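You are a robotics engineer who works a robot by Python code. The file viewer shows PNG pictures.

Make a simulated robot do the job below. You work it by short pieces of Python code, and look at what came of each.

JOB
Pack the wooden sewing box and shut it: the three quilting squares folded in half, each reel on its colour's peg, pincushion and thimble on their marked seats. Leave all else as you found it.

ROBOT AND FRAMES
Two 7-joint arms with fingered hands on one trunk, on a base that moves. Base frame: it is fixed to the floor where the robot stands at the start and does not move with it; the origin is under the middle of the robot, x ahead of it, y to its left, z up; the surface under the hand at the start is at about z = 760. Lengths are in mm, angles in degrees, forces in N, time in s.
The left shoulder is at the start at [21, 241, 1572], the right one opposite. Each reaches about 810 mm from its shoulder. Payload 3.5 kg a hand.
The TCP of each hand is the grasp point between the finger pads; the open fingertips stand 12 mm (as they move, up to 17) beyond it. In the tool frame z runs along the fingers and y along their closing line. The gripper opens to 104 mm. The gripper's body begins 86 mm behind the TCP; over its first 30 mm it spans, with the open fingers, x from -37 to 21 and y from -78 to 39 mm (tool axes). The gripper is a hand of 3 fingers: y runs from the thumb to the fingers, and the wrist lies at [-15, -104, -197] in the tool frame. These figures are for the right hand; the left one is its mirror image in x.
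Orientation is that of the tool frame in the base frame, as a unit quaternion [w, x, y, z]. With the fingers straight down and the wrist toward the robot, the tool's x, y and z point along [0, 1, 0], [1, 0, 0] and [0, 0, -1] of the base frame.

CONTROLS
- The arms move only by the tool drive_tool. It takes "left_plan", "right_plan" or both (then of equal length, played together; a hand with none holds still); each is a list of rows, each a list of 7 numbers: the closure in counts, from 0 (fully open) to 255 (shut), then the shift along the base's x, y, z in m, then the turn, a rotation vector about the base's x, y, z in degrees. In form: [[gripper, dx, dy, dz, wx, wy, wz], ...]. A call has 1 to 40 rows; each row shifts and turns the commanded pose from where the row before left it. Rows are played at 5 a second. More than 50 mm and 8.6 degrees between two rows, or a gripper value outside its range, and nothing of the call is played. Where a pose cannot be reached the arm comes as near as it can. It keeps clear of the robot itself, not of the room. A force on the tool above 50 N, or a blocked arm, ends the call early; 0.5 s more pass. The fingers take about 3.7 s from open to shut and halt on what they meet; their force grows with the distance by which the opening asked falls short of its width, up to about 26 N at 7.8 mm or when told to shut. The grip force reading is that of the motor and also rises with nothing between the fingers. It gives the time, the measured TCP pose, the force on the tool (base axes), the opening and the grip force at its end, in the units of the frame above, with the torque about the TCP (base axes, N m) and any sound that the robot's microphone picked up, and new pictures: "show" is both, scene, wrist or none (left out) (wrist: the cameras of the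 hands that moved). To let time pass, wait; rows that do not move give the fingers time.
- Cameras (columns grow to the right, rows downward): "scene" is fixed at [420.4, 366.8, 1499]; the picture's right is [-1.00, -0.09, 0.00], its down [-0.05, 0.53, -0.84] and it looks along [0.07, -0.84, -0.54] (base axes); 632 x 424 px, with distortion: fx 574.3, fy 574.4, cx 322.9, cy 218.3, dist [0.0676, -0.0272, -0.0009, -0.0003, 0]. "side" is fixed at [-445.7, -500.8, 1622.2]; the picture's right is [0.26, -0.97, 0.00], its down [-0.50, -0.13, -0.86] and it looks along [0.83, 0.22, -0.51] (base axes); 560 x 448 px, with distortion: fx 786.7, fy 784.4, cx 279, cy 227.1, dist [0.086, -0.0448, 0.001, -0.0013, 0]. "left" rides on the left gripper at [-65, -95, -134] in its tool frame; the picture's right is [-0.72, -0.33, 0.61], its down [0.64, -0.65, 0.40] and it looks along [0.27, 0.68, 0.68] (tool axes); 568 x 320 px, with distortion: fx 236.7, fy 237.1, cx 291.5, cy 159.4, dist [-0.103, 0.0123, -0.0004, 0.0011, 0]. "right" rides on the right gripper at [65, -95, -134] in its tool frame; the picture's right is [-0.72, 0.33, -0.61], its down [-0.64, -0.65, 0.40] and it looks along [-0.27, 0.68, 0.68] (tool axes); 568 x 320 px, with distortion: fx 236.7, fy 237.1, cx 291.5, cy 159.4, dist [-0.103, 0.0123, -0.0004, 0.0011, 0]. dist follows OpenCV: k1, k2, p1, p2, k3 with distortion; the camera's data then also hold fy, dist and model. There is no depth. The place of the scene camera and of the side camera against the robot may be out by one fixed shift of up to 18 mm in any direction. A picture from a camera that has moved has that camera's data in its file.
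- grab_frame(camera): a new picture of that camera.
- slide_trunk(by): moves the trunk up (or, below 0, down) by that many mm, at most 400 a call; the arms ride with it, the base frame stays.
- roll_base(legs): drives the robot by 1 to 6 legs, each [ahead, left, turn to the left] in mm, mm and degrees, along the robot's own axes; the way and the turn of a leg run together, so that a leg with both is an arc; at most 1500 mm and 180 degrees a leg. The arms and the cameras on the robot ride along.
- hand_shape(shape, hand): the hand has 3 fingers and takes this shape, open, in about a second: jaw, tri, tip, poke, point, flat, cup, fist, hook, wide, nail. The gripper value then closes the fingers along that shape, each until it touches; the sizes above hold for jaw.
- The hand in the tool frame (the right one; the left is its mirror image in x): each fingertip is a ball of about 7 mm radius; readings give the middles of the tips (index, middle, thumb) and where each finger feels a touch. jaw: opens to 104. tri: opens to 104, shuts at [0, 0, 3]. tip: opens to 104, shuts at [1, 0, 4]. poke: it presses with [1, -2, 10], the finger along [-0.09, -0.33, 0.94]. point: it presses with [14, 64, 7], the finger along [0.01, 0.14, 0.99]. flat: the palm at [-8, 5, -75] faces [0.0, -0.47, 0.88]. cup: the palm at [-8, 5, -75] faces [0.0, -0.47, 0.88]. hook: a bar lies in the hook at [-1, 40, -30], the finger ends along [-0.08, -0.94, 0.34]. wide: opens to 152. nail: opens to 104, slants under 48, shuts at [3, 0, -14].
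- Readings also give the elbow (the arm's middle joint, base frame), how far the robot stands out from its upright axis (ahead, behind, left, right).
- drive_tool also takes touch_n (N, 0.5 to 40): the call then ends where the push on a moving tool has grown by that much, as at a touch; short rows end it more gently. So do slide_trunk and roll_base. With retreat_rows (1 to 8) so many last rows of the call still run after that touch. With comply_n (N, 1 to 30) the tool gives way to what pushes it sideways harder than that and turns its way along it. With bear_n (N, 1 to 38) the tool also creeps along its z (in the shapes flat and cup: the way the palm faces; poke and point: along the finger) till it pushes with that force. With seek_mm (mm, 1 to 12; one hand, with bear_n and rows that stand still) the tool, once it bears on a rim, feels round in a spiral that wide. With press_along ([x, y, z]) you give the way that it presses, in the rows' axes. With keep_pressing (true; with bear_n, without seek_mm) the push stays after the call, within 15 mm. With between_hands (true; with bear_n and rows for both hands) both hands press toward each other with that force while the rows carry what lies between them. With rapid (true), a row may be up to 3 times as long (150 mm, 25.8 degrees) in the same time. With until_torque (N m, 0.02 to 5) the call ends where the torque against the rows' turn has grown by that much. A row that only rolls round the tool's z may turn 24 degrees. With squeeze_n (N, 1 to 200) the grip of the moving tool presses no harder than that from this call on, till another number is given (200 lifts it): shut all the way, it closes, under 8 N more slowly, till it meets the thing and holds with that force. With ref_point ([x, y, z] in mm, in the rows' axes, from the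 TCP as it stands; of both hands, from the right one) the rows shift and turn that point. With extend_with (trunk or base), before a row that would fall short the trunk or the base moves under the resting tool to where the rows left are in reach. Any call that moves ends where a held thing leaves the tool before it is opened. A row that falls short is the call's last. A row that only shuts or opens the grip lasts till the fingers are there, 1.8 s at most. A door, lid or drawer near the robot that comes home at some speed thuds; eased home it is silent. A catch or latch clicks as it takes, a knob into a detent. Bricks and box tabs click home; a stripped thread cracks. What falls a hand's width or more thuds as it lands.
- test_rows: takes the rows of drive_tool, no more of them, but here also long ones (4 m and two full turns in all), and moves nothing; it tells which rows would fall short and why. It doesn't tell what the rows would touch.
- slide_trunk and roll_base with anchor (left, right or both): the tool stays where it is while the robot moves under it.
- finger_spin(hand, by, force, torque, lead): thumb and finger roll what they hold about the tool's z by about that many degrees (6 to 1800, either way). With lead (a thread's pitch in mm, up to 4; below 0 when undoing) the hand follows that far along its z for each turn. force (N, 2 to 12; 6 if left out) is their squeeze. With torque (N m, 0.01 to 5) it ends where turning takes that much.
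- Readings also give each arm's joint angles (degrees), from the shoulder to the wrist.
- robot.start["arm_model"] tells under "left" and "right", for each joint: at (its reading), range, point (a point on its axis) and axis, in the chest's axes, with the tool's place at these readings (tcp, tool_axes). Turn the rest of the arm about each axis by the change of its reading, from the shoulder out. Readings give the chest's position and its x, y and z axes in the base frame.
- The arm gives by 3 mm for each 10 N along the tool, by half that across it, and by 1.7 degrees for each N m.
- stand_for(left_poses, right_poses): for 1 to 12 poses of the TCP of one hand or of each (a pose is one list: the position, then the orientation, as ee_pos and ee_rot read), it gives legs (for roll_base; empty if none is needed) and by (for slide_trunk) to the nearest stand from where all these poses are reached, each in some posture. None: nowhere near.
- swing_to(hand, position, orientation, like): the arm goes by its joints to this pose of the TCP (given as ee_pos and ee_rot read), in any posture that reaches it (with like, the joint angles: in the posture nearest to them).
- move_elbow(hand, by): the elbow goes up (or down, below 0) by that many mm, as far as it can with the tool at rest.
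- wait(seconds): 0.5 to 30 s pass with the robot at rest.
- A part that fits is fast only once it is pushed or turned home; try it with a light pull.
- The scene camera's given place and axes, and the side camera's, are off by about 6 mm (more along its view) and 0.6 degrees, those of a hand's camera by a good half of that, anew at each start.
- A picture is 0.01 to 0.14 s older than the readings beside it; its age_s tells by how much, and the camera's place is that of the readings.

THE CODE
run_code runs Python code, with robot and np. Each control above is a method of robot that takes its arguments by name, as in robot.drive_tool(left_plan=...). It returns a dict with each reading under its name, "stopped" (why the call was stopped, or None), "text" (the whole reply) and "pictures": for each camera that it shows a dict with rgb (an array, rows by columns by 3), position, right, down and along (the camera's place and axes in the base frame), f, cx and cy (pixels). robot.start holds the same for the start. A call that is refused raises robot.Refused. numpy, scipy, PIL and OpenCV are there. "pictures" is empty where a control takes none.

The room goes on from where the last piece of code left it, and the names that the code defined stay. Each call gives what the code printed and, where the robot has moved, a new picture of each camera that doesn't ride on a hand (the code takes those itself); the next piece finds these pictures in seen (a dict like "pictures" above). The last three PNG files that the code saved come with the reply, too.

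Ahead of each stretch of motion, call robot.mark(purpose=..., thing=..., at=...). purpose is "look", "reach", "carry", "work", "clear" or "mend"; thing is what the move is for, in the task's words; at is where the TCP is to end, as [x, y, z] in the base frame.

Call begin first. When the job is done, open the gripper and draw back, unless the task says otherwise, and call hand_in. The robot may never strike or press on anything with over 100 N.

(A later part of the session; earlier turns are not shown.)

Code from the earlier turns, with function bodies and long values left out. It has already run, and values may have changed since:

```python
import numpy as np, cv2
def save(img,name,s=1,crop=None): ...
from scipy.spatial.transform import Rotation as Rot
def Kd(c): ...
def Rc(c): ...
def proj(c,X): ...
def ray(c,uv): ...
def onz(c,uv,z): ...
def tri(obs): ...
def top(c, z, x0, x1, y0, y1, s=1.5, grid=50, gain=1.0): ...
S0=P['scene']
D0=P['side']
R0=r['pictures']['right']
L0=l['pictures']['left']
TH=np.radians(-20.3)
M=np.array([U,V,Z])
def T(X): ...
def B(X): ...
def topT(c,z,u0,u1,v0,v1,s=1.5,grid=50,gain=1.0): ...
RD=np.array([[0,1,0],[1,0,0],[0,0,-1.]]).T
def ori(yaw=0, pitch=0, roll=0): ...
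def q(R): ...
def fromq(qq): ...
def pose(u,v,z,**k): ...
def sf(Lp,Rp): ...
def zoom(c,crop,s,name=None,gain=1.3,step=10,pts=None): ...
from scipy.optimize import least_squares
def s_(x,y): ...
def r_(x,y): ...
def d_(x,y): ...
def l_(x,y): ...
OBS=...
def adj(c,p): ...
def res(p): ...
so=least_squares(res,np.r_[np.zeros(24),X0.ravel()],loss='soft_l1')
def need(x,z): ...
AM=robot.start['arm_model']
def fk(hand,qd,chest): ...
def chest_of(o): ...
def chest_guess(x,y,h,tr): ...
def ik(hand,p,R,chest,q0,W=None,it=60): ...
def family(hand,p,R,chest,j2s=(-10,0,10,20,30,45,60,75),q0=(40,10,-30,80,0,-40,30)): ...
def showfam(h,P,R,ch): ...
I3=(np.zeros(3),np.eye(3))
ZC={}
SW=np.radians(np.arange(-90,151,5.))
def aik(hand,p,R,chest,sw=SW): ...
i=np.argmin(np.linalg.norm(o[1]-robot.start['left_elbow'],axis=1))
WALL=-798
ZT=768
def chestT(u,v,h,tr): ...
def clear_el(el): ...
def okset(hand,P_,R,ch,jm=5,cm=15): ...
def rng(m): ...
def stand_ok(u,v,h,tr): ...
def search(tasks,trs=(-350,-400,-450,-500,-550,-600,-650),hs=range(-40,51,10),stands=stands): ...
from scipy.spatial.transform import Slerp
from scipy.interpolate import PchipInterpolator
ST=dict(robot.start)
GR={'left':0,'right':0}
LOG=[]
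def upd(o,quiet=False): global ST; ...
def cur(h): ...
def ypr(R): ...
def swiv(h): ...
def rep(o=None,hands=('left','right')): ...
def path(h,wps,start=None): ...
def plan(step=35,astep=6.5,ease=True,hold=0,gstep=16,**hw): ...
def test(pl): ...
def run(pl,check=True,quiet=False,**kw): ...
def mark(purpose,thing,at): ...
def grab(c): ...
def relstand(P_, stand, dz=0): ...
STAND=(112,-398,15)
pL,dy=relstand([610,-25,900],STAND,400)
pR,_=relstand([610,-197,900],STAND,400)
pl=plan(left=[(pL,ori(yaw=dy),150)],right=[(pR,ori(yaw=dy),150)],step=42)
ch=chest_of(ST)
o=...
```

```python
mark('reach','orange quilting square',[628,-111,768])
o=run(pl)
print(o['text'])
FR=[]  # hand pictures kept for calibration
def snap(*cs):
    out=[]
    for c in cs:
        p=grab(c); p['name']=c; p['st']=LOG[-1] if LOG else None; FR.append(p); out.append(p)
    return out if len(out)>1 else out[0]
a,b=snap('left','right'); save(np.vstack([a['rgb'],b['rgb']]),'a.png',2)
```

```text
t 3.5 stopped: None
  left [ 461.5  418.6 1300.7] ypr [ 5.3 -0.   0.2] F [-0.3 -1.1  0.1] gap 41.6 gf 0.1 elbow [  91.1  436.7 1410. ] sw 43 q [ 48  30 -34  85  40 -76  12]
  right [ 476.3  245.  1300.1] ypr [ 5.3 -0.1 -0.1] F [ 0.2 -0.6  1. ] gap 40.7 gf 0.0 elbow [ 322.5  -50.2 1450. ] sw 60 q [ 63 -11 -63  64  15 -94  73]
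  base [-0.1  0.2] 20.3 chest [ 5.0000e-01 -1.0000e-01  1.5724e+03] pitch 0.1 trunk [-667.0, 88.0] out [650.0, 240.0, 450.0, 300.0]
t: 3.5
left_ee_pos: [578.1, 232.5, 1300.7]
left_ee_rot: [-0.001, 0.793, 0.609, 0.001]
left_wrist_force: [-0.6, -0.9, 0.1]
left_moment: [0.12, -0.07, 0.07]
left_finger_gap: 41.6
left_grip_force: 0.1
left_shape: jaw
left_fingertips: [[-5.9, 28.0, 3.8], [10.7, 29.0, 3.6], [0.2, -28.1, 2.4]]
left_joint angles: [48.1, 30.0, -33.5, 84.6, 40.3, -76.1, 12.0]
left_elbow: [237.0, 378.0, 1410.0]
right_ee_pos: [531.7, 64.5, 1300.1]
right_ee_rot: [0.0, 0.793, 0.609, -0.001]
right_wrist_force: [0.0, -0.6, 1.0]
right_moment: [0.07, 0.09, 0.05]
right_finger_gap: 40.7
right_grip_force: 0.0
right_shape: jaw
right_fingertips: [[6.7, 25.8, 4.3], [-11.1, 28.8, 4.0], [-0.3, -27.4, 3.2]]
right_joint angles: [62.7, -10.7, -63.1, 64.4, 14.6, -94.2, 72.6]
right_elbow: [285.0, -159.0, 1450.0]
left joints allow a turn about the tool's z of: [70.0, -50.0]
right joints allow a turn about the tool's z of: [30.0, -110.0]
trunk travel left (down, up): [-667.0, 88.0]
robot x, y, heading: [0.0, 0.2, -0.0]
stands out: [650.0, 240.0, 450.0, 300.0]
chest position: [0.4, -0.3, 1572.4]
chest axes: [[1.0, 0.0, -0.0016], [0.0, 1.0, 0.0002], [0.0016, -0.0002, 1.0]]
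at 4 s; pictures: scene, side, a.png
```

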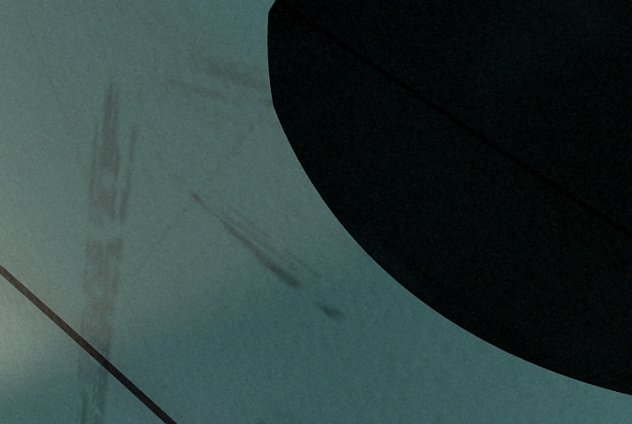

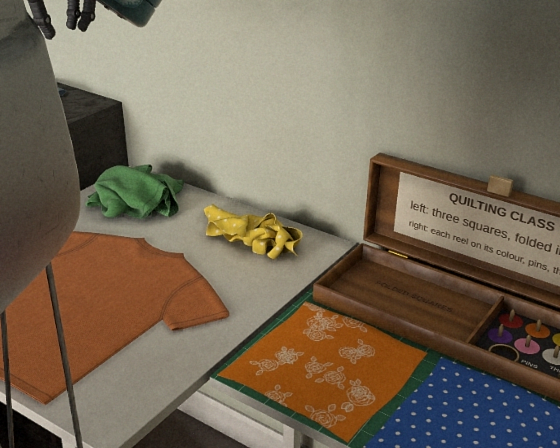

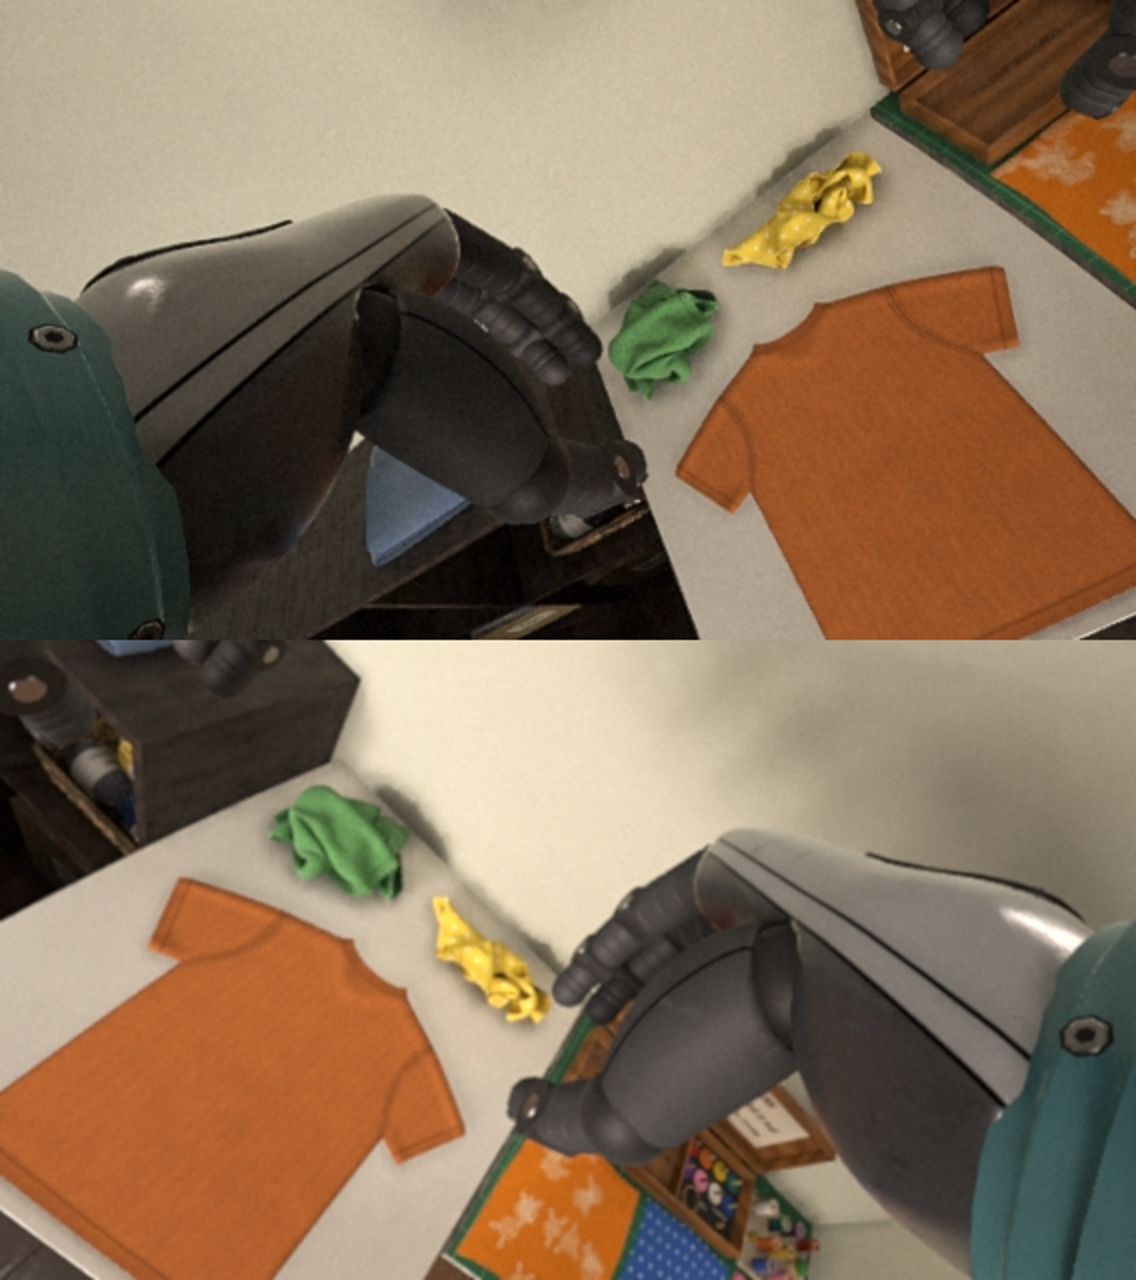

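```python
d1=B([50,-330,0]); d2=B([62,-68,0])
o=upd(robot.roll_base(legs=[[float(d1[0]),float(d1[1]),0.],[float(d2[0]),float(d2[1]),-5.3]]))
a,b=snap('left','right'); save(np.vstack([a['rgb'],b['rgb']]),'a.png',2)
if o['stopped'] is None:
    o=upd(robot.slide_trunk(by=-380))
    a,b=snap('left','right'); save(np.vstack([a['rgb'],b['rgb']]),'b.png',2)
```

```text
t 7.1 stopped: None
  left [ 605.2  -27.1 1300.3] ypr [ 0.1  0.1 -0.1] F [ 0.3 -0.1  0.2] gap 41.2 gf 0.0 elbow [ 237.8   22.9 1410. ] sw 43 q [ 48  30 -34  85  40 -76  12]
  right [ 604.1 -201.1 1300. ] ypr [ 0.3 -0.2 -0. ] F [0.1 0.  0.5] gap 42.1 gf 0.1 elbow [ 424.8 -482.6 1449. ] sw 60 q [ 62 -11 -63  64  14 -94  73]
  base [ 109.1 -407.4] 14.8 chest [ 107.7 -401.3 1572.4] pitch 0.1 trunk [-666.0, 88.0] out [640.0, 240.0, 460.0, 300.0]
t 12.5 stopped: None
  left [606.3 -28.5 921. ] ypr [0.1 0.1 0.1] F [ 0.5 -0.5  0.4] gap 41.2 gf 0.0 elbow [252.9  37.  999. ] sw 38 q [ 46  31 -26 100  37 -83  14]
  right [ 605.2 -202.2  920.5] ypr [ 0.3 -0.1  0.1] F [-0.1 -0.1  0.3] gap 42.1 gf 0.1 elbow [ 406.1 -452.2  999. ] sw 34 q [  51  -19  -44   79  -15 -103   56]
  base [ 109.3 -407.6] 14.8 chest [ 156.3 -389.9 1192.4] pitch 8.0 trunk [-286.0, 468.0] out [640.0, 240.0, 460.0, 310.0]
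at 12 s; pictures: scene, side, a.png, b.png
```

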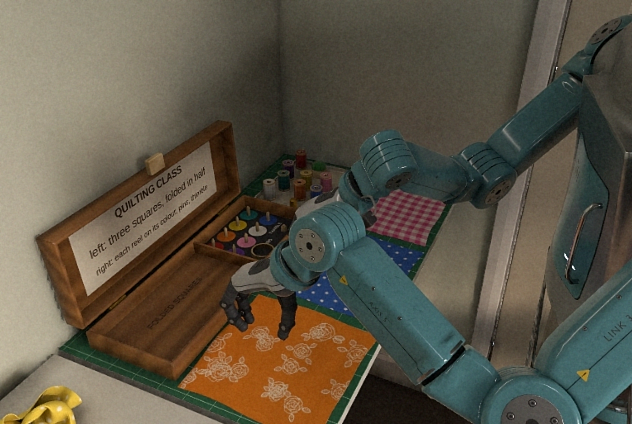

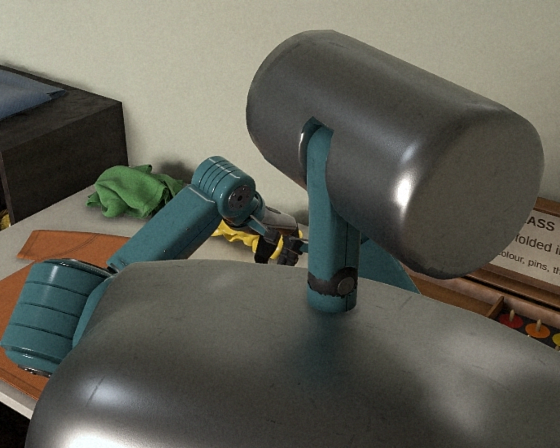

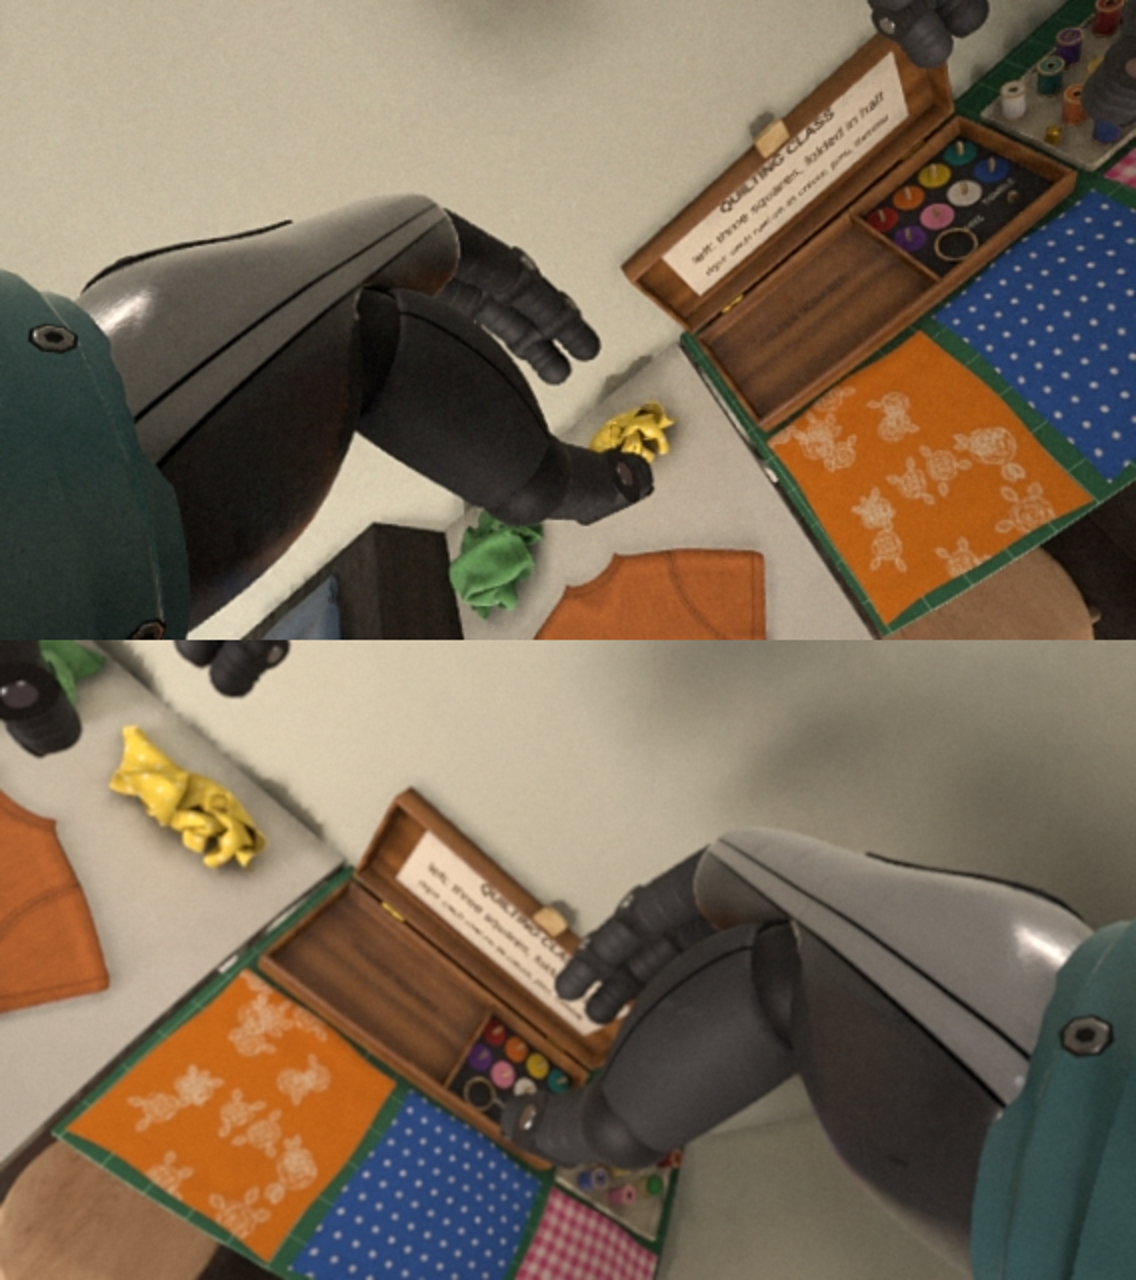

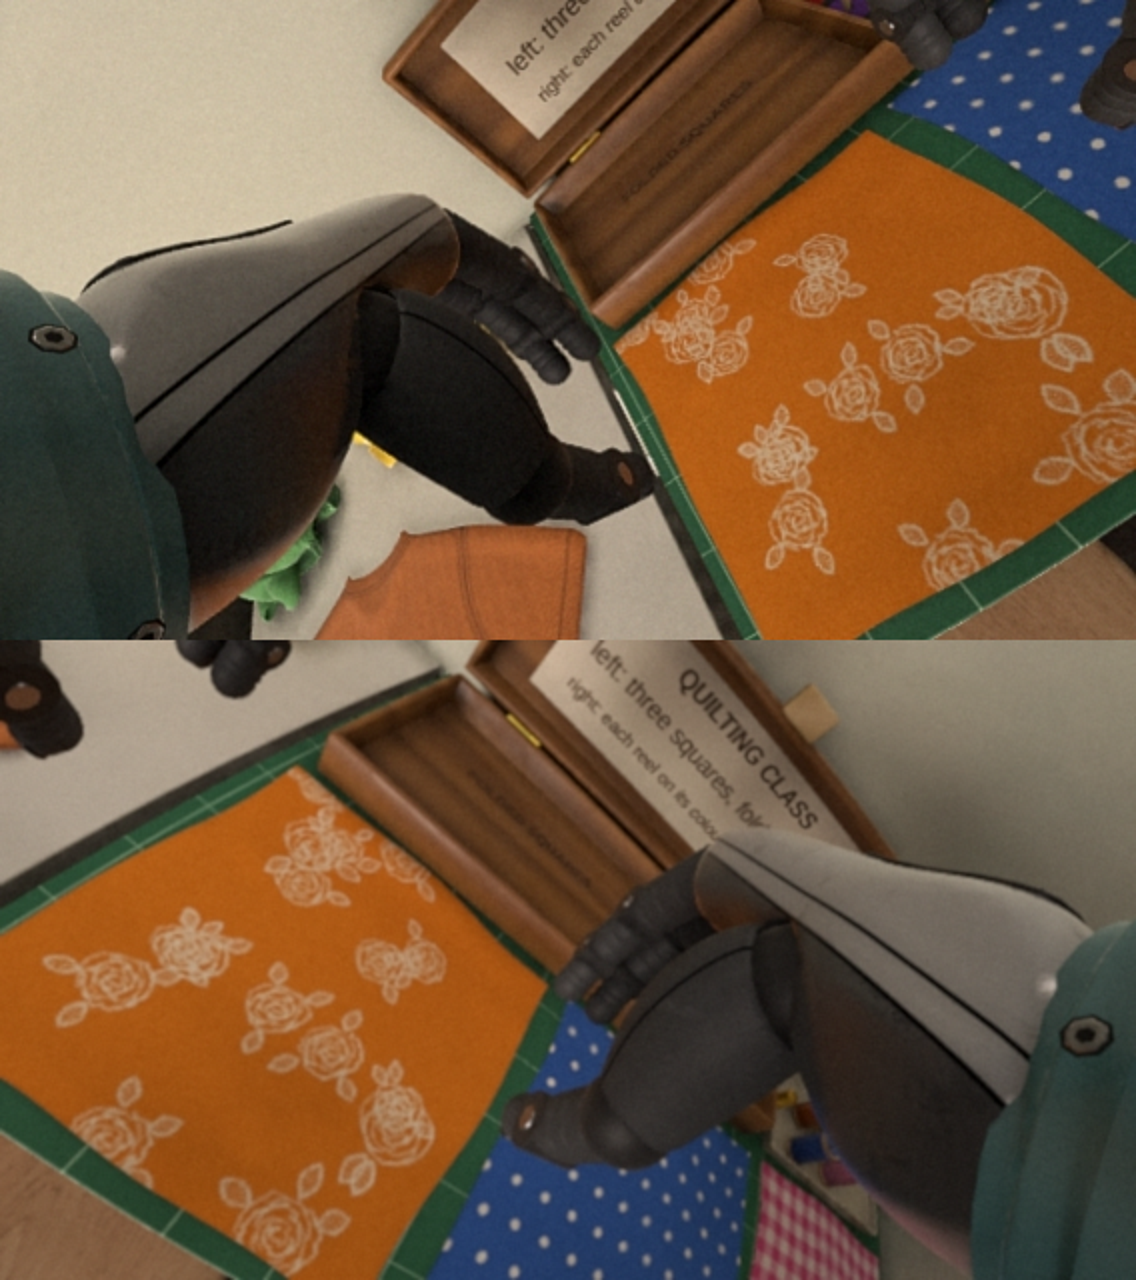

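```python
L0['name']='left';R0['name']='right';L0['st']=dict(robot.start);R0['st']=dict(robot.start)
S0['name']='scene';D0['name']='side'
CAL={'left':np.zeros(6),'right':np.zeros(6),'scene':so.x[0:6].copy(),'side':so.x[12:18].copy()}
def cal(c,C=None):
    C=CAL if C is None else C; p=C[c['name']]
    if c['name'] in('scene','side'): return adj(c,p)
    R=Rc(c).T; return adj(c,np.r_[R@p[:3],R@p[3:]])
def patch(c,uv,z,r,s=1.0):
    g=np.arange(-r,r+.01,1/s); A,Bb=np.meshgrid(g,g,indexing='ij')
    X=B(np.c_[uv[0]+A.ravel(),uv[1]+Bb.ravel(),np.full(A.size,z)]); p=proj(c,X).astype(np.float32)
    H,W=c['rgb'].shape[:2]
    if p[:,0].min()<1 or p[:,1].min()<1 or p[:,0].max()>W-2 or p[:,1].max()>H-2: return None
    return cv2.remap(c['rgb'][:,:,1].astype(np.float32),p[:,0].reshape(A.shape),p[:,1].reshape(A.shape),cv2.INTER_CUBIC)
def match(cref,c,uv,z,r=20,sr=10):
    a=patch(cref,uv,z,r); b=patch(c,uv,z,r+sr)
    if a is None or b is None: return None
    a=cv2.GaussianBlur(a,(0,0),1.5); b=cv2.GaussianBlur(b,(0,0),1.5)
    if a.std()<4: return None
    m=cv2.matchTemplate(b,a,cv2.TM_CCOEFF_NORMED); i,j=np.unravel_index(m.argmax(),m.shape)
    if m[i,j]<.82 or min(i,j)==0 or max(i,j)==2*sr: return None
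    di=.5*(m[i-1,j]-m[i+1,j])/(m[i-1,j]-2*m[i,j]+m[i+1,j]); dj=.5*(m[i,j-1]-m[i,j+1])/(m[i,j-1]-2*m[i,j]+m[i,j+1])
    return np.array([uv[0]+i+di-sr,uv[1]+j+dj-sr])
PICS=[S0,D0,L0,R0]+FR
gridp=[(720,-40),(685,-55),(735,-95),(690,-145),(670,-125),(605,-48),(570,-35),(610,-102),(608,-140),(598,-195),(560,-190),(535,-170),(530,-90)]+[(u,v) for u in(535,595,655,720) for v in (-290,-350,-410,-470,-560,-630,-700)]
zt=769.
TR=[]
for uv in gridp:
    obs={0:proj(cal(S0),B([*uv,zt]))[0]}
    for i,c in enumerate(PICS[1:],1):
        m=match(cal(S0),cal(c),uv,zt,sr=9)
        if m is not None: obs[i]=proj(cal(c),B([*m,zt]))[0]
    if len(obs)>1: TR.append((uv,obs))
print([sum(i in o for _,o in TR) for i in range(len(PICS))])
keys=['scene','side','left','right']; SG={'scene':(10,.6),'side':(10,.6),'left':(2.5,.3),'right':(2.5,.3)}
nm={'S':0,'D':1,'L':2,'R':3}
P3={n:{nm[k]:uv for k,uv in o.items()} for n,o in OBS.items()}
def BA():
    global CAL,zt,PT
    names=list(P3); X0=np.array([tri([(cal(PICS[i]),uv) for i,uv in P3[n].items()])[0] for n in names])
    nT=len(TR); nP=len(PICS)
    idx=[[(j,o[i]) for j,(_,o) in enumerate(TR) if i in o] for i in range(nP)]
    idx3=[[(j,P3[n][i]) for j,n in enumerate(names) if i in P3[n]] for i in range(nP)]
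    def res(p):
        C={k:p[6*i:6*i+6] for i,k in enumerate(keys)}; o=[]
        for k in keys: o+=[C[k][:3]/SG[k][0],C[k][3:]/SG[k][1]]
        z=p[24]; XT=B(np.c_[p[25:25+2*nT].reshape(-1,2),np.full(nT,z)]); X3=p[25+2*nT:25+2*nT+3*len(names)].reshape(-1,3)
        E=p[25+2*nT+3*len(names):].reshape(-1,6)
        o+=[(E[:,:3]/.7).ravel(),(E[:,3:]/.08).ravel()]
        for i,c in enumerate(PICS):
            cc=cal(c,C)
            if i>=2: cc=adj(cc,E[i-2])
            if idx[i]: o.append(((proj(cc,XT[[j for j,_ in idx[i]]])-np.array([u for _,u in idx[i]]))/.3).ravel())
            if idx3[i]: o.append(((proj(cc,X3[[j for j,_ in idx3[i]]])-np.array([u for _,u in idx3[i]]))/.6).ravel())
        return np.concatenate(o)
    x0=np.r_[np.concatenate([CAL[k] for k in keys]),zt,np.array([u for u,_ in TR],float).ravel(),X0.ravel(),np.zeros(6*(nP-2))]
    s=least_squares(res,x0,loss='soft_l1',max_nfev=30)
    CAL={k:s.x[6*i:6*i+6] for i,k in enumerate(keys)}; zt=s.x[24]
    PT=dict(zip(names,T(s.x[25+2*nT:25+2*nT+3*len(names)].reshape(-1,3))))
    print({k:np.round(v,2) for k,v in CAL.items()},'z',zt,'rms',np.sqrt(np.mean(s.fun**2)))
    print(np.round(s.x[25+2*nT+3*len(names):].reshape(-1,6),2))
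np.set_printoptions(suppress=True,linewidth=160)
BA()
for n in PT: print(n,PT[n])
save(np.hstack([topT(cal(FR[-2]),zt,470,1000,-330,70,1.8),topT(cal(FR[-1]),zt,470,1000,-330,70,1.8)]),'a.png')
save(topT(cal(FR[-4]),807,700,1050,-700,70,1.9),'b.png')
```

```text
[27, 19, 15, 22, 3, 1, 19, 25, 12, 16]
{'scene': array([ -0.34, -12.72,   3.62,   1.02,  -0.09,   0.13]), 'side': array([-2.09, -5.17,  6.4 , -0.3 , -0.26, -0.15]), 'left': array([-1.48,  2.16,  1.19, -0.21,  0.28,  0.13]), 'right': array([ 3.83,  1.13,  1.38, -0.07,  0.05, -0.1 ])} z 764.3922521533063 rms 0.3876778746415478
[[-0.01  0.02 -0.15 -0.    0.01  0.  ]
 [ 0.32  0.15 -0.15 -0.   -0.    0.01]
 [-0.11  0.08 -0.1   0.02  0.02 -0.  ]
 [ 0.1   0.02  0.01  0.   -0.02  0.01]
 [-0.04 -0.16 -0.05 -0.02  0.01 -0.01]
 [-0.15 -0.22  0.24 -0.03  0.01 -0.02]
 [ 0.23  0.21  0.27 -0.   -0.02  0.01]
 [-0.31 -0.04 -0.09  0.03  0.01 -0.01]]
or_fl [755.3  10.5 764.2]
or_fr [ 753.7 -238.1  763.9]
or_nr [ 499.8 -233.6  765.5]
or_nl [504.2  16.6 762.1]
bl_fl [ 758.  -261.1  763.9]
bl_nl [ 505.  -256.8  765.3]
pk_fl [ 760.5 -535.5  762.6]
box_nl_top [766.9   1.2 801.3]
box_nl_bot [765.    1.2 766.6]
box_fl_top [943.6   3.2 800.9]
card_bl [978.9 -44.3 829.5]
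card_tl [983.9 -44.4 954.6]
ring [ 807.8 -347.7  779.9]
pinkdisk [ 861.8 -368.4  771.3]
orangedisk [ 913.4 -368.5  771.7]
reddisk [ 912.6 -321.6  772.1]
purpledisk [ 860.5 -321.8  772.8]
r_blue [ 793.9 -578.7  814. ]
r_orange [ 842.6 -586.5  813.4]
r_yellow [ 849.9 -634.8  813.8]
r_pink [ 797.2 -642.7  816.1]
r_red [ 912.4 -729.3  814.2]
r_purple [ 917.  -666.   811.9]
r_teal [ 897.2 -607.   815.6]
hinge [947.9 -76.1 801.5]
sleeve [639.4  98.9 763.5]
at 12 s; pictures: a.png, b.png
```

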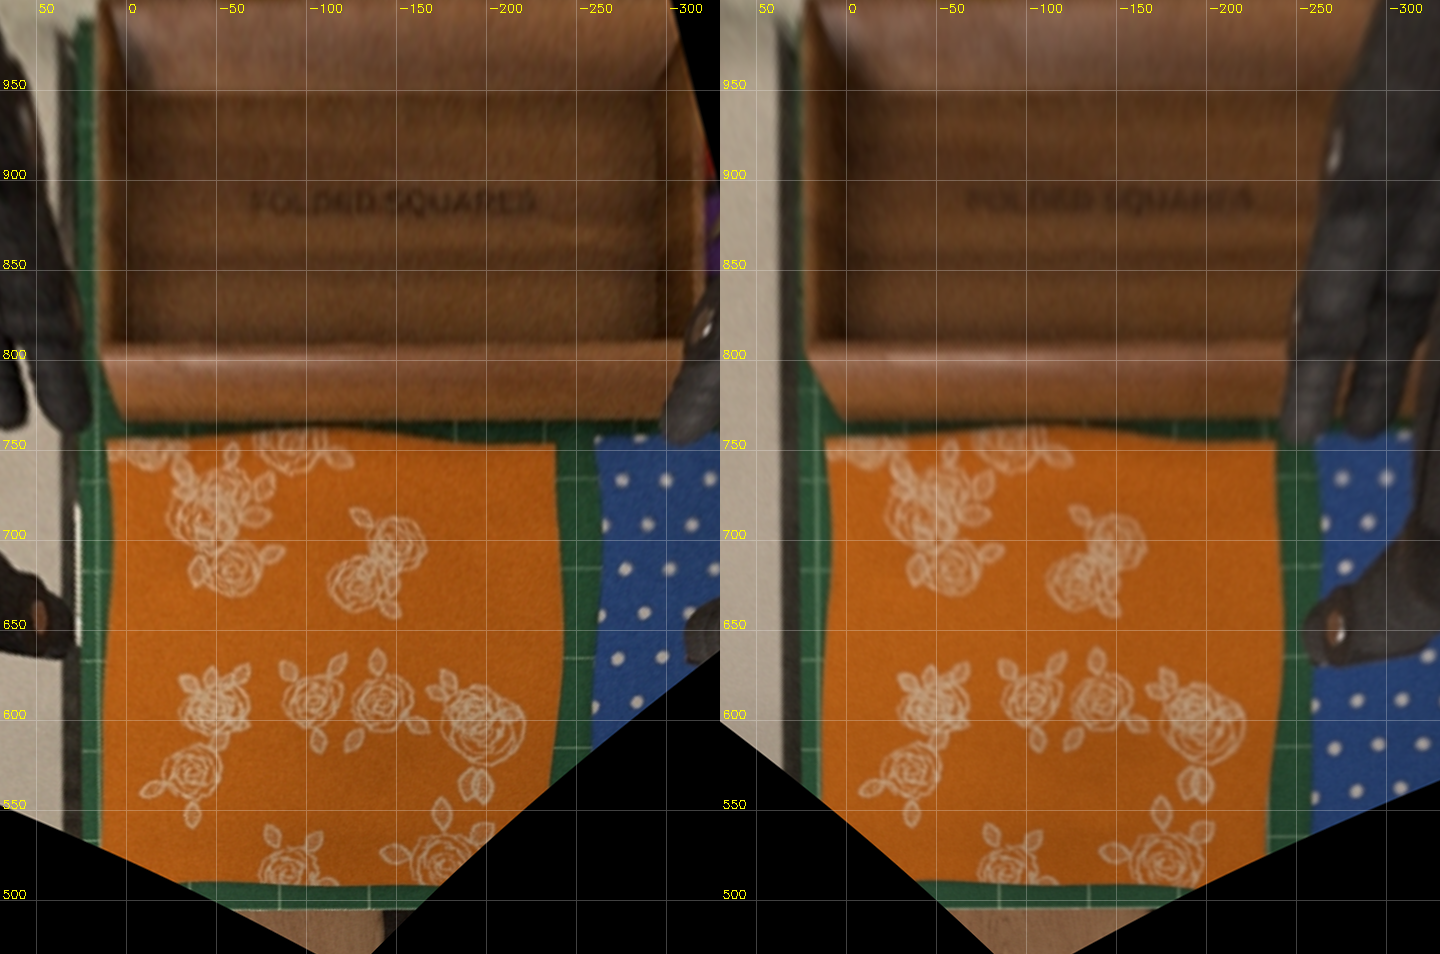

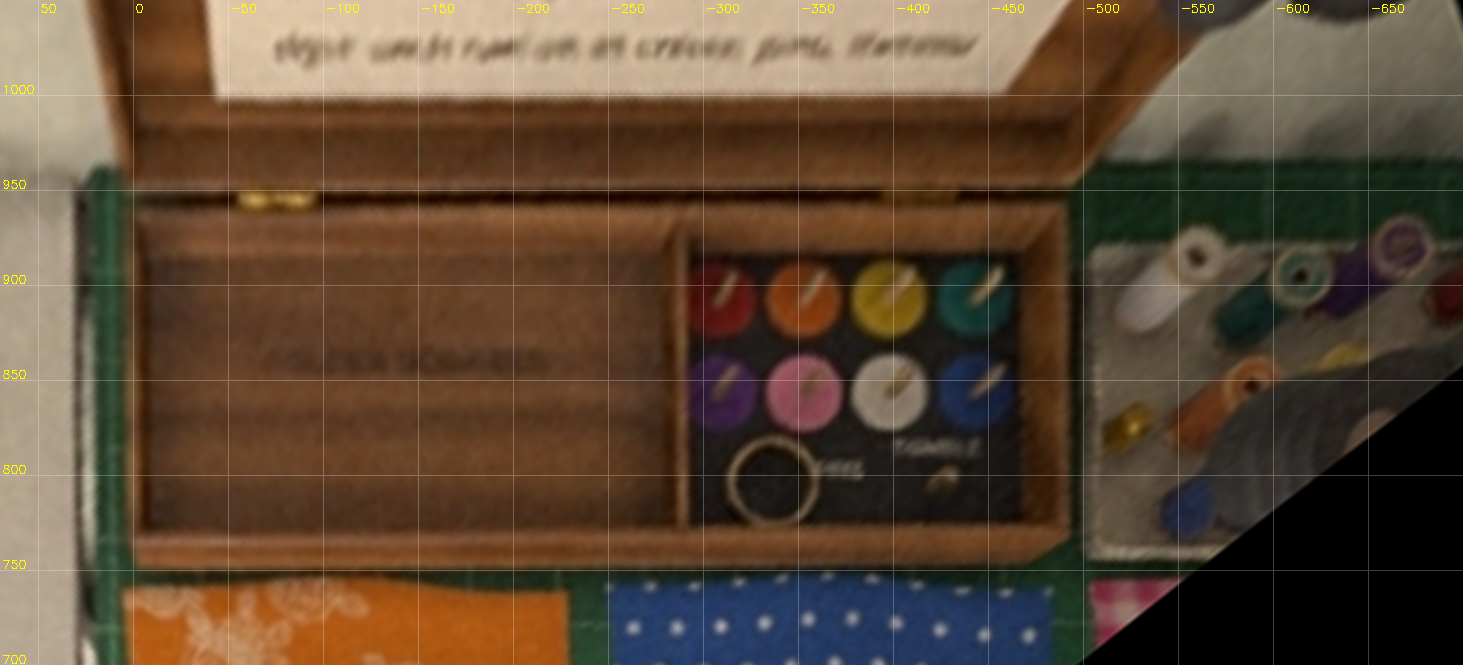

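```python
def onerow(h,P_,R):
    p,R0=cur(h); return [[GR[h],*map(float,(B(P_)-p)/1000),*map(float,(R*R0.inv()).as_rotvec(degrees=True))]]
def tst(**hw):
    t=robot.test_rows(**{h+'_plan':onerow(h,*w) for h,w in hw.items()})['text']
    return ' | '.join(l[:230] for l in t.split('\n') if 'fingertips' not in l)
print(tst(left=([633,-27,772],ori()),right=([630.5,-201,772],ori())))
for pit in (0,10,20,30):
    for P_ in ((905,790),(800,900)):
        print(pit,P_,tst(left=([P_[0],-60,P_[1]],ori(pitch=pit)),right=([P_[0],-234,P_[1]],ori(pitch=pit))))
```

```text
every row is in reach
0 (905, 790) left hand would fall short: row 1 (row 1: the arm is stretched; short by 149.0 mm and 0.0 degrees; no clear posture reaches the last pose from here; it does with the base 200.0 mm ahead and 0.0 to the left; with extend_with the ro | right hand would fall short: row 1 (row 1: joint 2 at its end (1 is at the shoulder); short by 160.0 mm and 0.0 degrees; the last pose is in reach with the trunk moved by -250.0 mm; with extend_with the robot looks for a place fro
0 (800, 900) left hand would fall short: row 1 (row 1: the arm is stretched; short by 18.0 mm and 0.0 degrees; the last pose is in reach with the trunk moved by -150.0 mm; with extend_with the robot looks for a place from which the rows are in | right hand would fall short: row 1 (row 1: the arm is stretched; short by 17.0 mm and 0.0 degrees; the last pose is in reach with the trunk moved by -150.0 mm; with extend_with the robot looks for a place from which the rows are i
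10 (905, 790) left hand would fall short: row 1 (row 1: the arm is stretched; short by 132.0 mm and 4.0 degrees; the last pose is in reach with the trunk moved by -250.0 mm; with extend_with the robot looks for a place from which the rows are i | right hand would fall short: row 1 (row 1: joint 2 at its end (1 is at the shoulder); short by 143.0 mm and 4.0 degrees; the last pose is in reach with the trunk moved by -200.0 mm; with extend_with the robot looks for a place fro
10 (800, 900) every row is in reach
20 (905, 790) left hand would fall short: row 1 (row 1: the arm is stretched; short by 116.0 mm and 7.0 degrees; the last pose is in reach with the trunk moved by -250.0 mm; with extend_with the robot looks for a place from which the rows are i | right hand would fall short: row 1 (row 1: the arm is stretched; short by 130.0 mm and 8.0 degrees; the last pose is in reach with the trunk moved by -250.0 mm; with extend_with the robot looks for a place from which the rows are 
20 (800, 900) every row is in reach
30 (905, 790) left hand would fall short: row 1 (row 1: the arm is stretched; short by 103.0 mm and 10.0 degrees; the last pose is in reach with the trunk moved by -200.0 mm; with extend_with the robot looks for a place from which the rows are  | right hand would fall short: row 1 (row 1: joint 2 at its end (1 is at the shoulder); short by 118.0 mm and 11.0 degrees; the last pose is in reach with the trunk moved by -200.0 mm; with extend_with the robot looks for a place fr
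30 (800, 900) every row is in reach
at 12 s; pictures: scene, side
```

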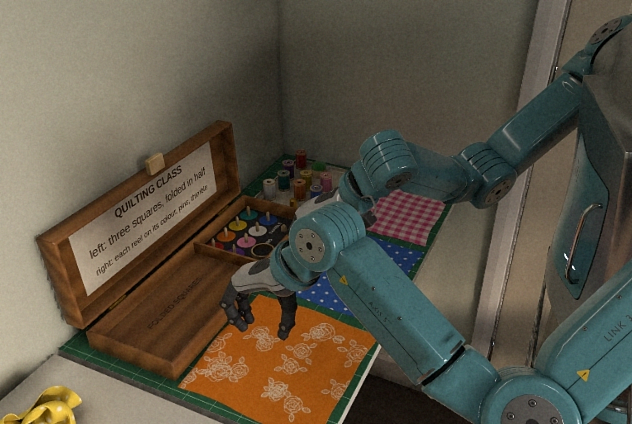

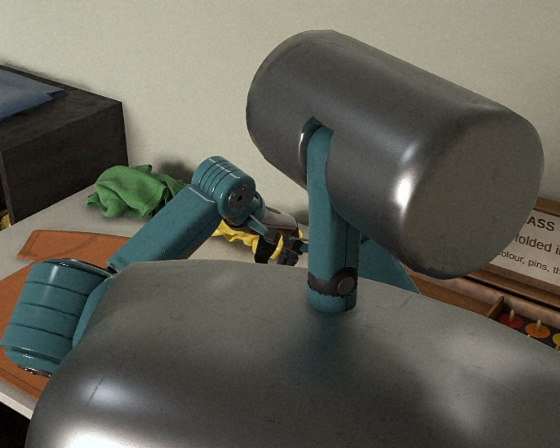

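```python
sc=snap('scene'); cp,cR=chest_of(ST)
for uv in [(585,212),(568,272),(570,281),(600,208),(540,280),(590,80),(545,340)]:
    c=cal(sc); v=ray(c,uv)[0]; n=cR[:,1]; t=((cp-c['position'])@n)/(v@n); print(uv,np.round((c['position']+t*v-cp)@cR))
mark('reach','orange quilting square',[632,-114,775])
o=run(plan(left=[([633,-27,782],ori())],right=[([630.5,-201,782],ori())],step=30))
a,b=snap('left','right'); save(np.vstack([a['rgb'],b['rgb']]),'a.png',2)
print(ST['left_fingertips'],ST['right_fingertips'])
```

```text
(585, 212) [ 101.    0. -160.]
(568, 272) [ 116.    0. -276.]
(570, 281) [ 112.   -0. -295.]
(600, 208) [  81.   -0. -154.]
(540, 280) [ 158.   -0. -294.]
(590, 80) [115.  -0.  49.]
(545, 340) [ 143.    0. -430.]
t 14.1 stopped: None
  left [633.  -27.3 781.6] ypr [ 0.1 -0.   0.2] F [0.  0.4 1. ] gap 41.2 gf 0.1 elbow [249.    1.5 968. ] sw 38 q [ 41  25 -30  78  31 -60   7]
  right [ 629.8 -201.4  781.4] ypr [ 0.2 -0.1  0.1] F [ 0.4 -0.4  0.6] gap 42.1 gf 0.1 elbow [ 443.8 -482.  1013. ] sw 66 q [ 59 -10 -73  57   9 -80  81]
  base [ 109.3 -407.6] 14.8 chest [ 156.1 -390.  1192.6] pitch 7.9 trunk [-286.0, 468.0] out [670.0, 240.0, 430.0, 300.0]
[[-5.9, 28.0, 3.8], [10.7, 29.0, 3.6], [-0.2, -29.6, 2.4]] [[6.4, 28.1, 3.8], [-11.1, 28.8, 4.0], [0.4, -29.0, 2.7]]
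at 14 s; pictures: scene, side, a.png
```

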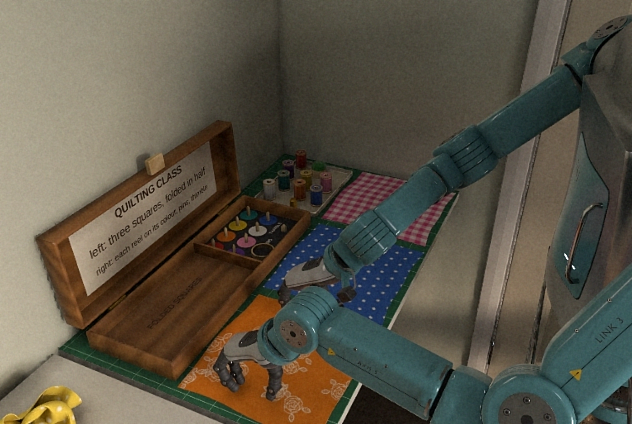

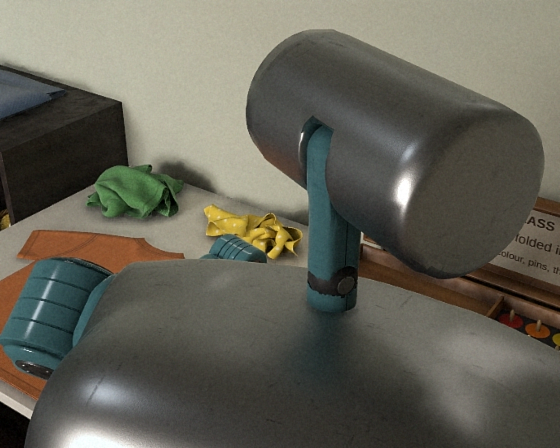

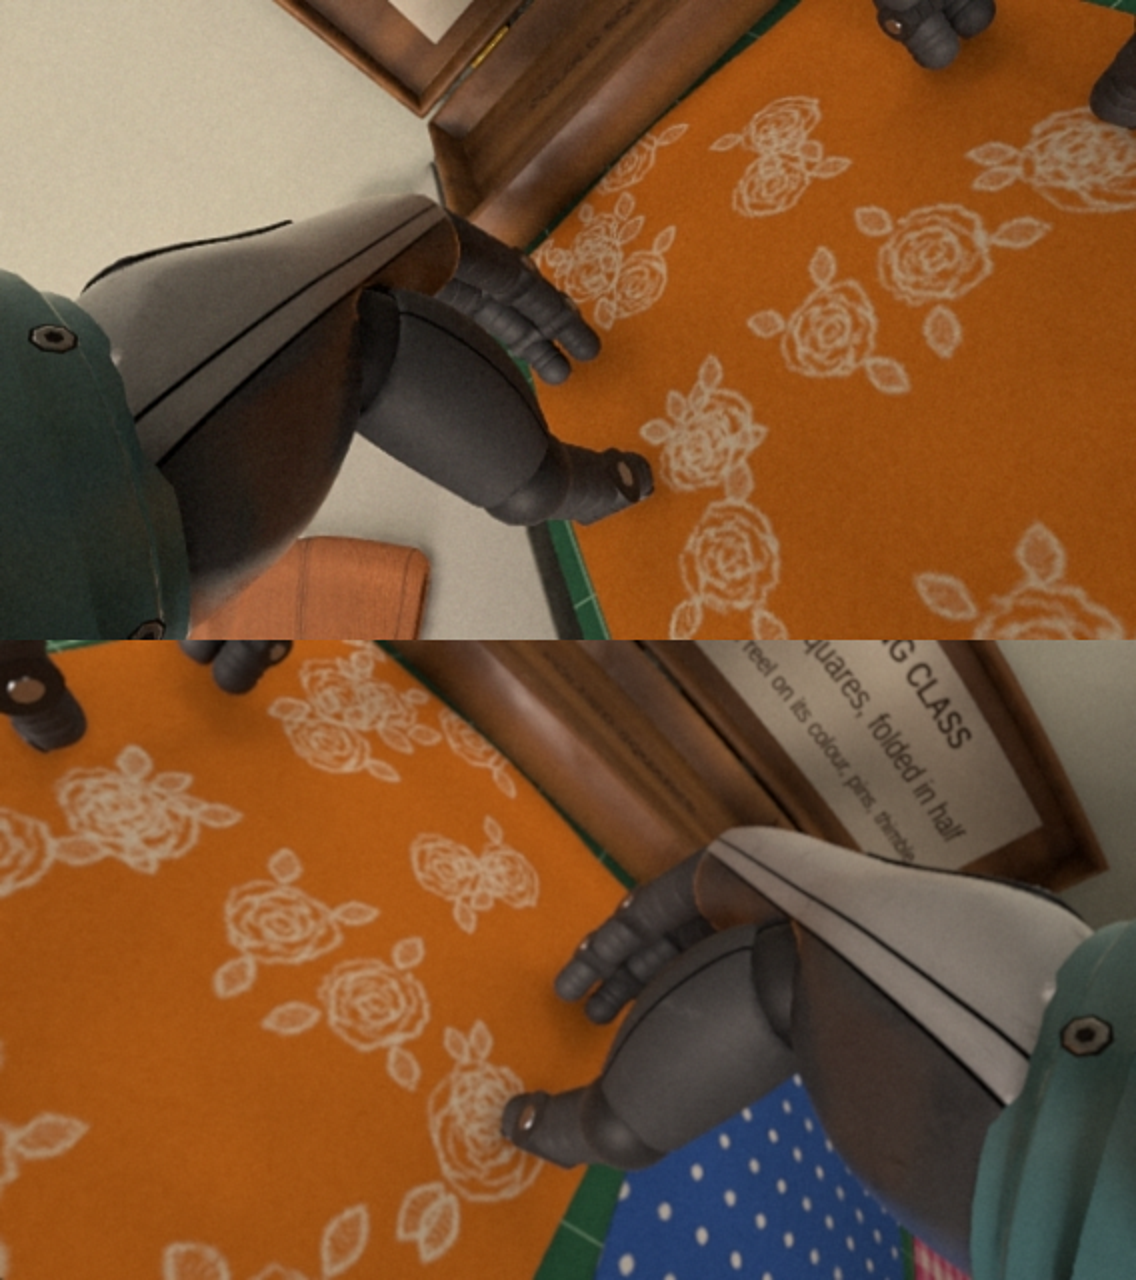

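```python
def still(n,**g): return {h+'_plan':[[float(v),0,0,0,0,0,0]]*n for h,v in g.items()}
mark('work','orange quilting square',[632,-114,773])
pl={h+'_plan':[[150.,0,0,-.003,0,0,0]]+[[150.,0,0,0,0,0,0]]*3 for h in('left','right')}
o=run(pl,check=False,bear_n=6)
print(o['text'])
```

```text
t 15.5 stopped: None
  left [633.5 -27.1 772.2] ypr [0.2 0.2 0.1] F [ 0.2 -0.   5.6] gap 41.9 gf 0.1 elbow [248.7  -0.8 966. ] sw 38 q [ 40  24 -30  76  31 -58   7]
  right [ 630.2 -201.1  772.5] ypr [-0.3  0.1  0.1] F [ 0.5 -1.   6.1] gap 42.7 gf 0.0 elbow [ 439.2 -478.3 1012. ] sw 66 q [ 59 -10 -73  55   8 -78  82]
  base [ 109.3 -407.6] 14.8 chest [ 155.4 -390.3 1192.8] pitch 7.9 trunk [-286.0, 468.0] out [670.0, 240.0, 420.0, 300.0]
t: 15.5
left_ee_pos: [584.7, -245.2, 772.2]
left_ee_rot: [0.001, 0.82, 0.573, 0.002]
left_wrist_force: [0.2, -0.1, 5.6]
left_mean force: [0.52, -0.23, 2.45]
left_moment: [0.11, 0.13, 0.04]
left_finger_gap: 41.9
left_grip_force: 0.1
left_shape: jaw
left_fingertips: [[-5.9, 28.0, 3.8], [10.7, 29.0, 3.6], [-0.2, -29.6, 2.4]]
left_joint angles: [40.2, 24.3, -30.5, 76.4, 30.7, -58.5, 6.9]
left_elbow: [233.0, -87.0, 966.0]
right_ee_pos: [521.3, -407.2, 772.5]
right_ee_rot: [0.0, 0.822, 0.569, 0.001]
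right_wrist_force: [0.1, -1.1, 6.1]
right_mean force: [0.1, -0.76, 3.36]
right_moment: [0.06, 0.08, 0.02]
right_finger_gap: 42.7
right_grip_force: 0.0
right_shape: jaw
right_fingertips: [[6.4, 28.1, 3.8], [-11.1, 28.8, 4.0], [0.4, -29.0, 2.7]]
right_joint angles: [58.6, -10.4, -72.7, 54.9, 8.3, -78.1, 81.8]
right_elbow: [246.0, -601.0, 1012.0]
left joints allow a turn about the tool's z of: [60.0, -60.0]
right joints allow a turn about the tool's z of: [20.0, -100.0]
trunk travel left (down, up): [-286.0, 468.0]
robot x, y, heading: [-38.9, -420.2, -5.5]
stands out: [670.0, 240.0, 420.0, 300.0]
chest position: [10.3, -420.0, 1192.8]
chest axes: [[0.9863, -0.0909, -0.1374], [0.0918, 0.9958, 0.0002], [0.1368, -0.0128, 0.9905]]
at 15 s; pictures: scene, side
```

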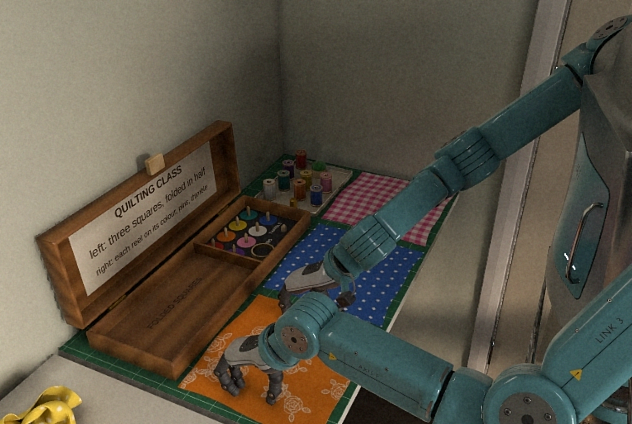

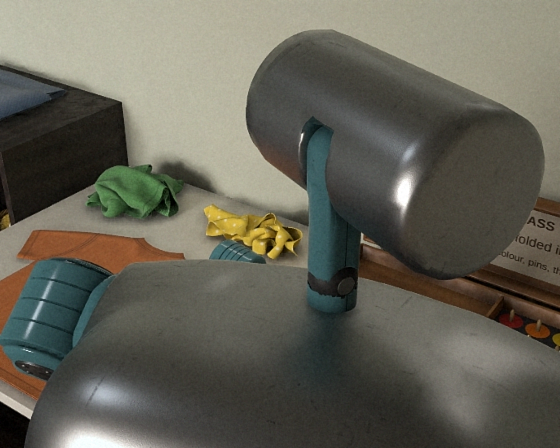

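```python
for s in LOG[-4:]:
    print(s['t'],[(T(s[h+'_wrist_force']),np.round(np.array(s[h+'_moment'])@M.T,3)) for h in('left','right')])
a,b=snap('left','right')
save(np.hstack([zoom(a,(240,130,360,280),5,gain=1.8),zoom(b,(220,130,340,280),5,gain=1.8)]),'a.png')
save(np.hstack([zoom(a,(420,0,568,90),5,gain=1.8),zoom(b,(0,0,148,90),5,gain=1.8)]),'b.png')
```

```text
7.1 [(array([ 0.3, -0.1,  0.2]), array([ 0.018,  0.039, -0.01 ])), (array([0.1, 0. , 0.5]), array([-0.004,  0.041,  0.01 ]))]
12.5 [(array([ 0.5, -0.5,  0.4]), array([0.047, 0.103, 0.01 ])), (array([-0.1, -0.1,  0.3]), array([-0.003,  0.009,  0.03 ]))]
14.1 [(array([0. , 0.4, 1. ]), array([-0.047,  0.068, -0.02 ])), (array([ 0.4, -0.4,  0.6]), array([0.064, 0.087, 0.03 ]))]
15.5 [(array([ 0.2, -0. ,  5.6]), array([0.058, 0.16 , 0.04 ])), (array([ 0.5, -1. ,  6.1]), array([0.029, 0.096, 0.02 ]))]
at 15 s; pictures: a.png, b.png
```

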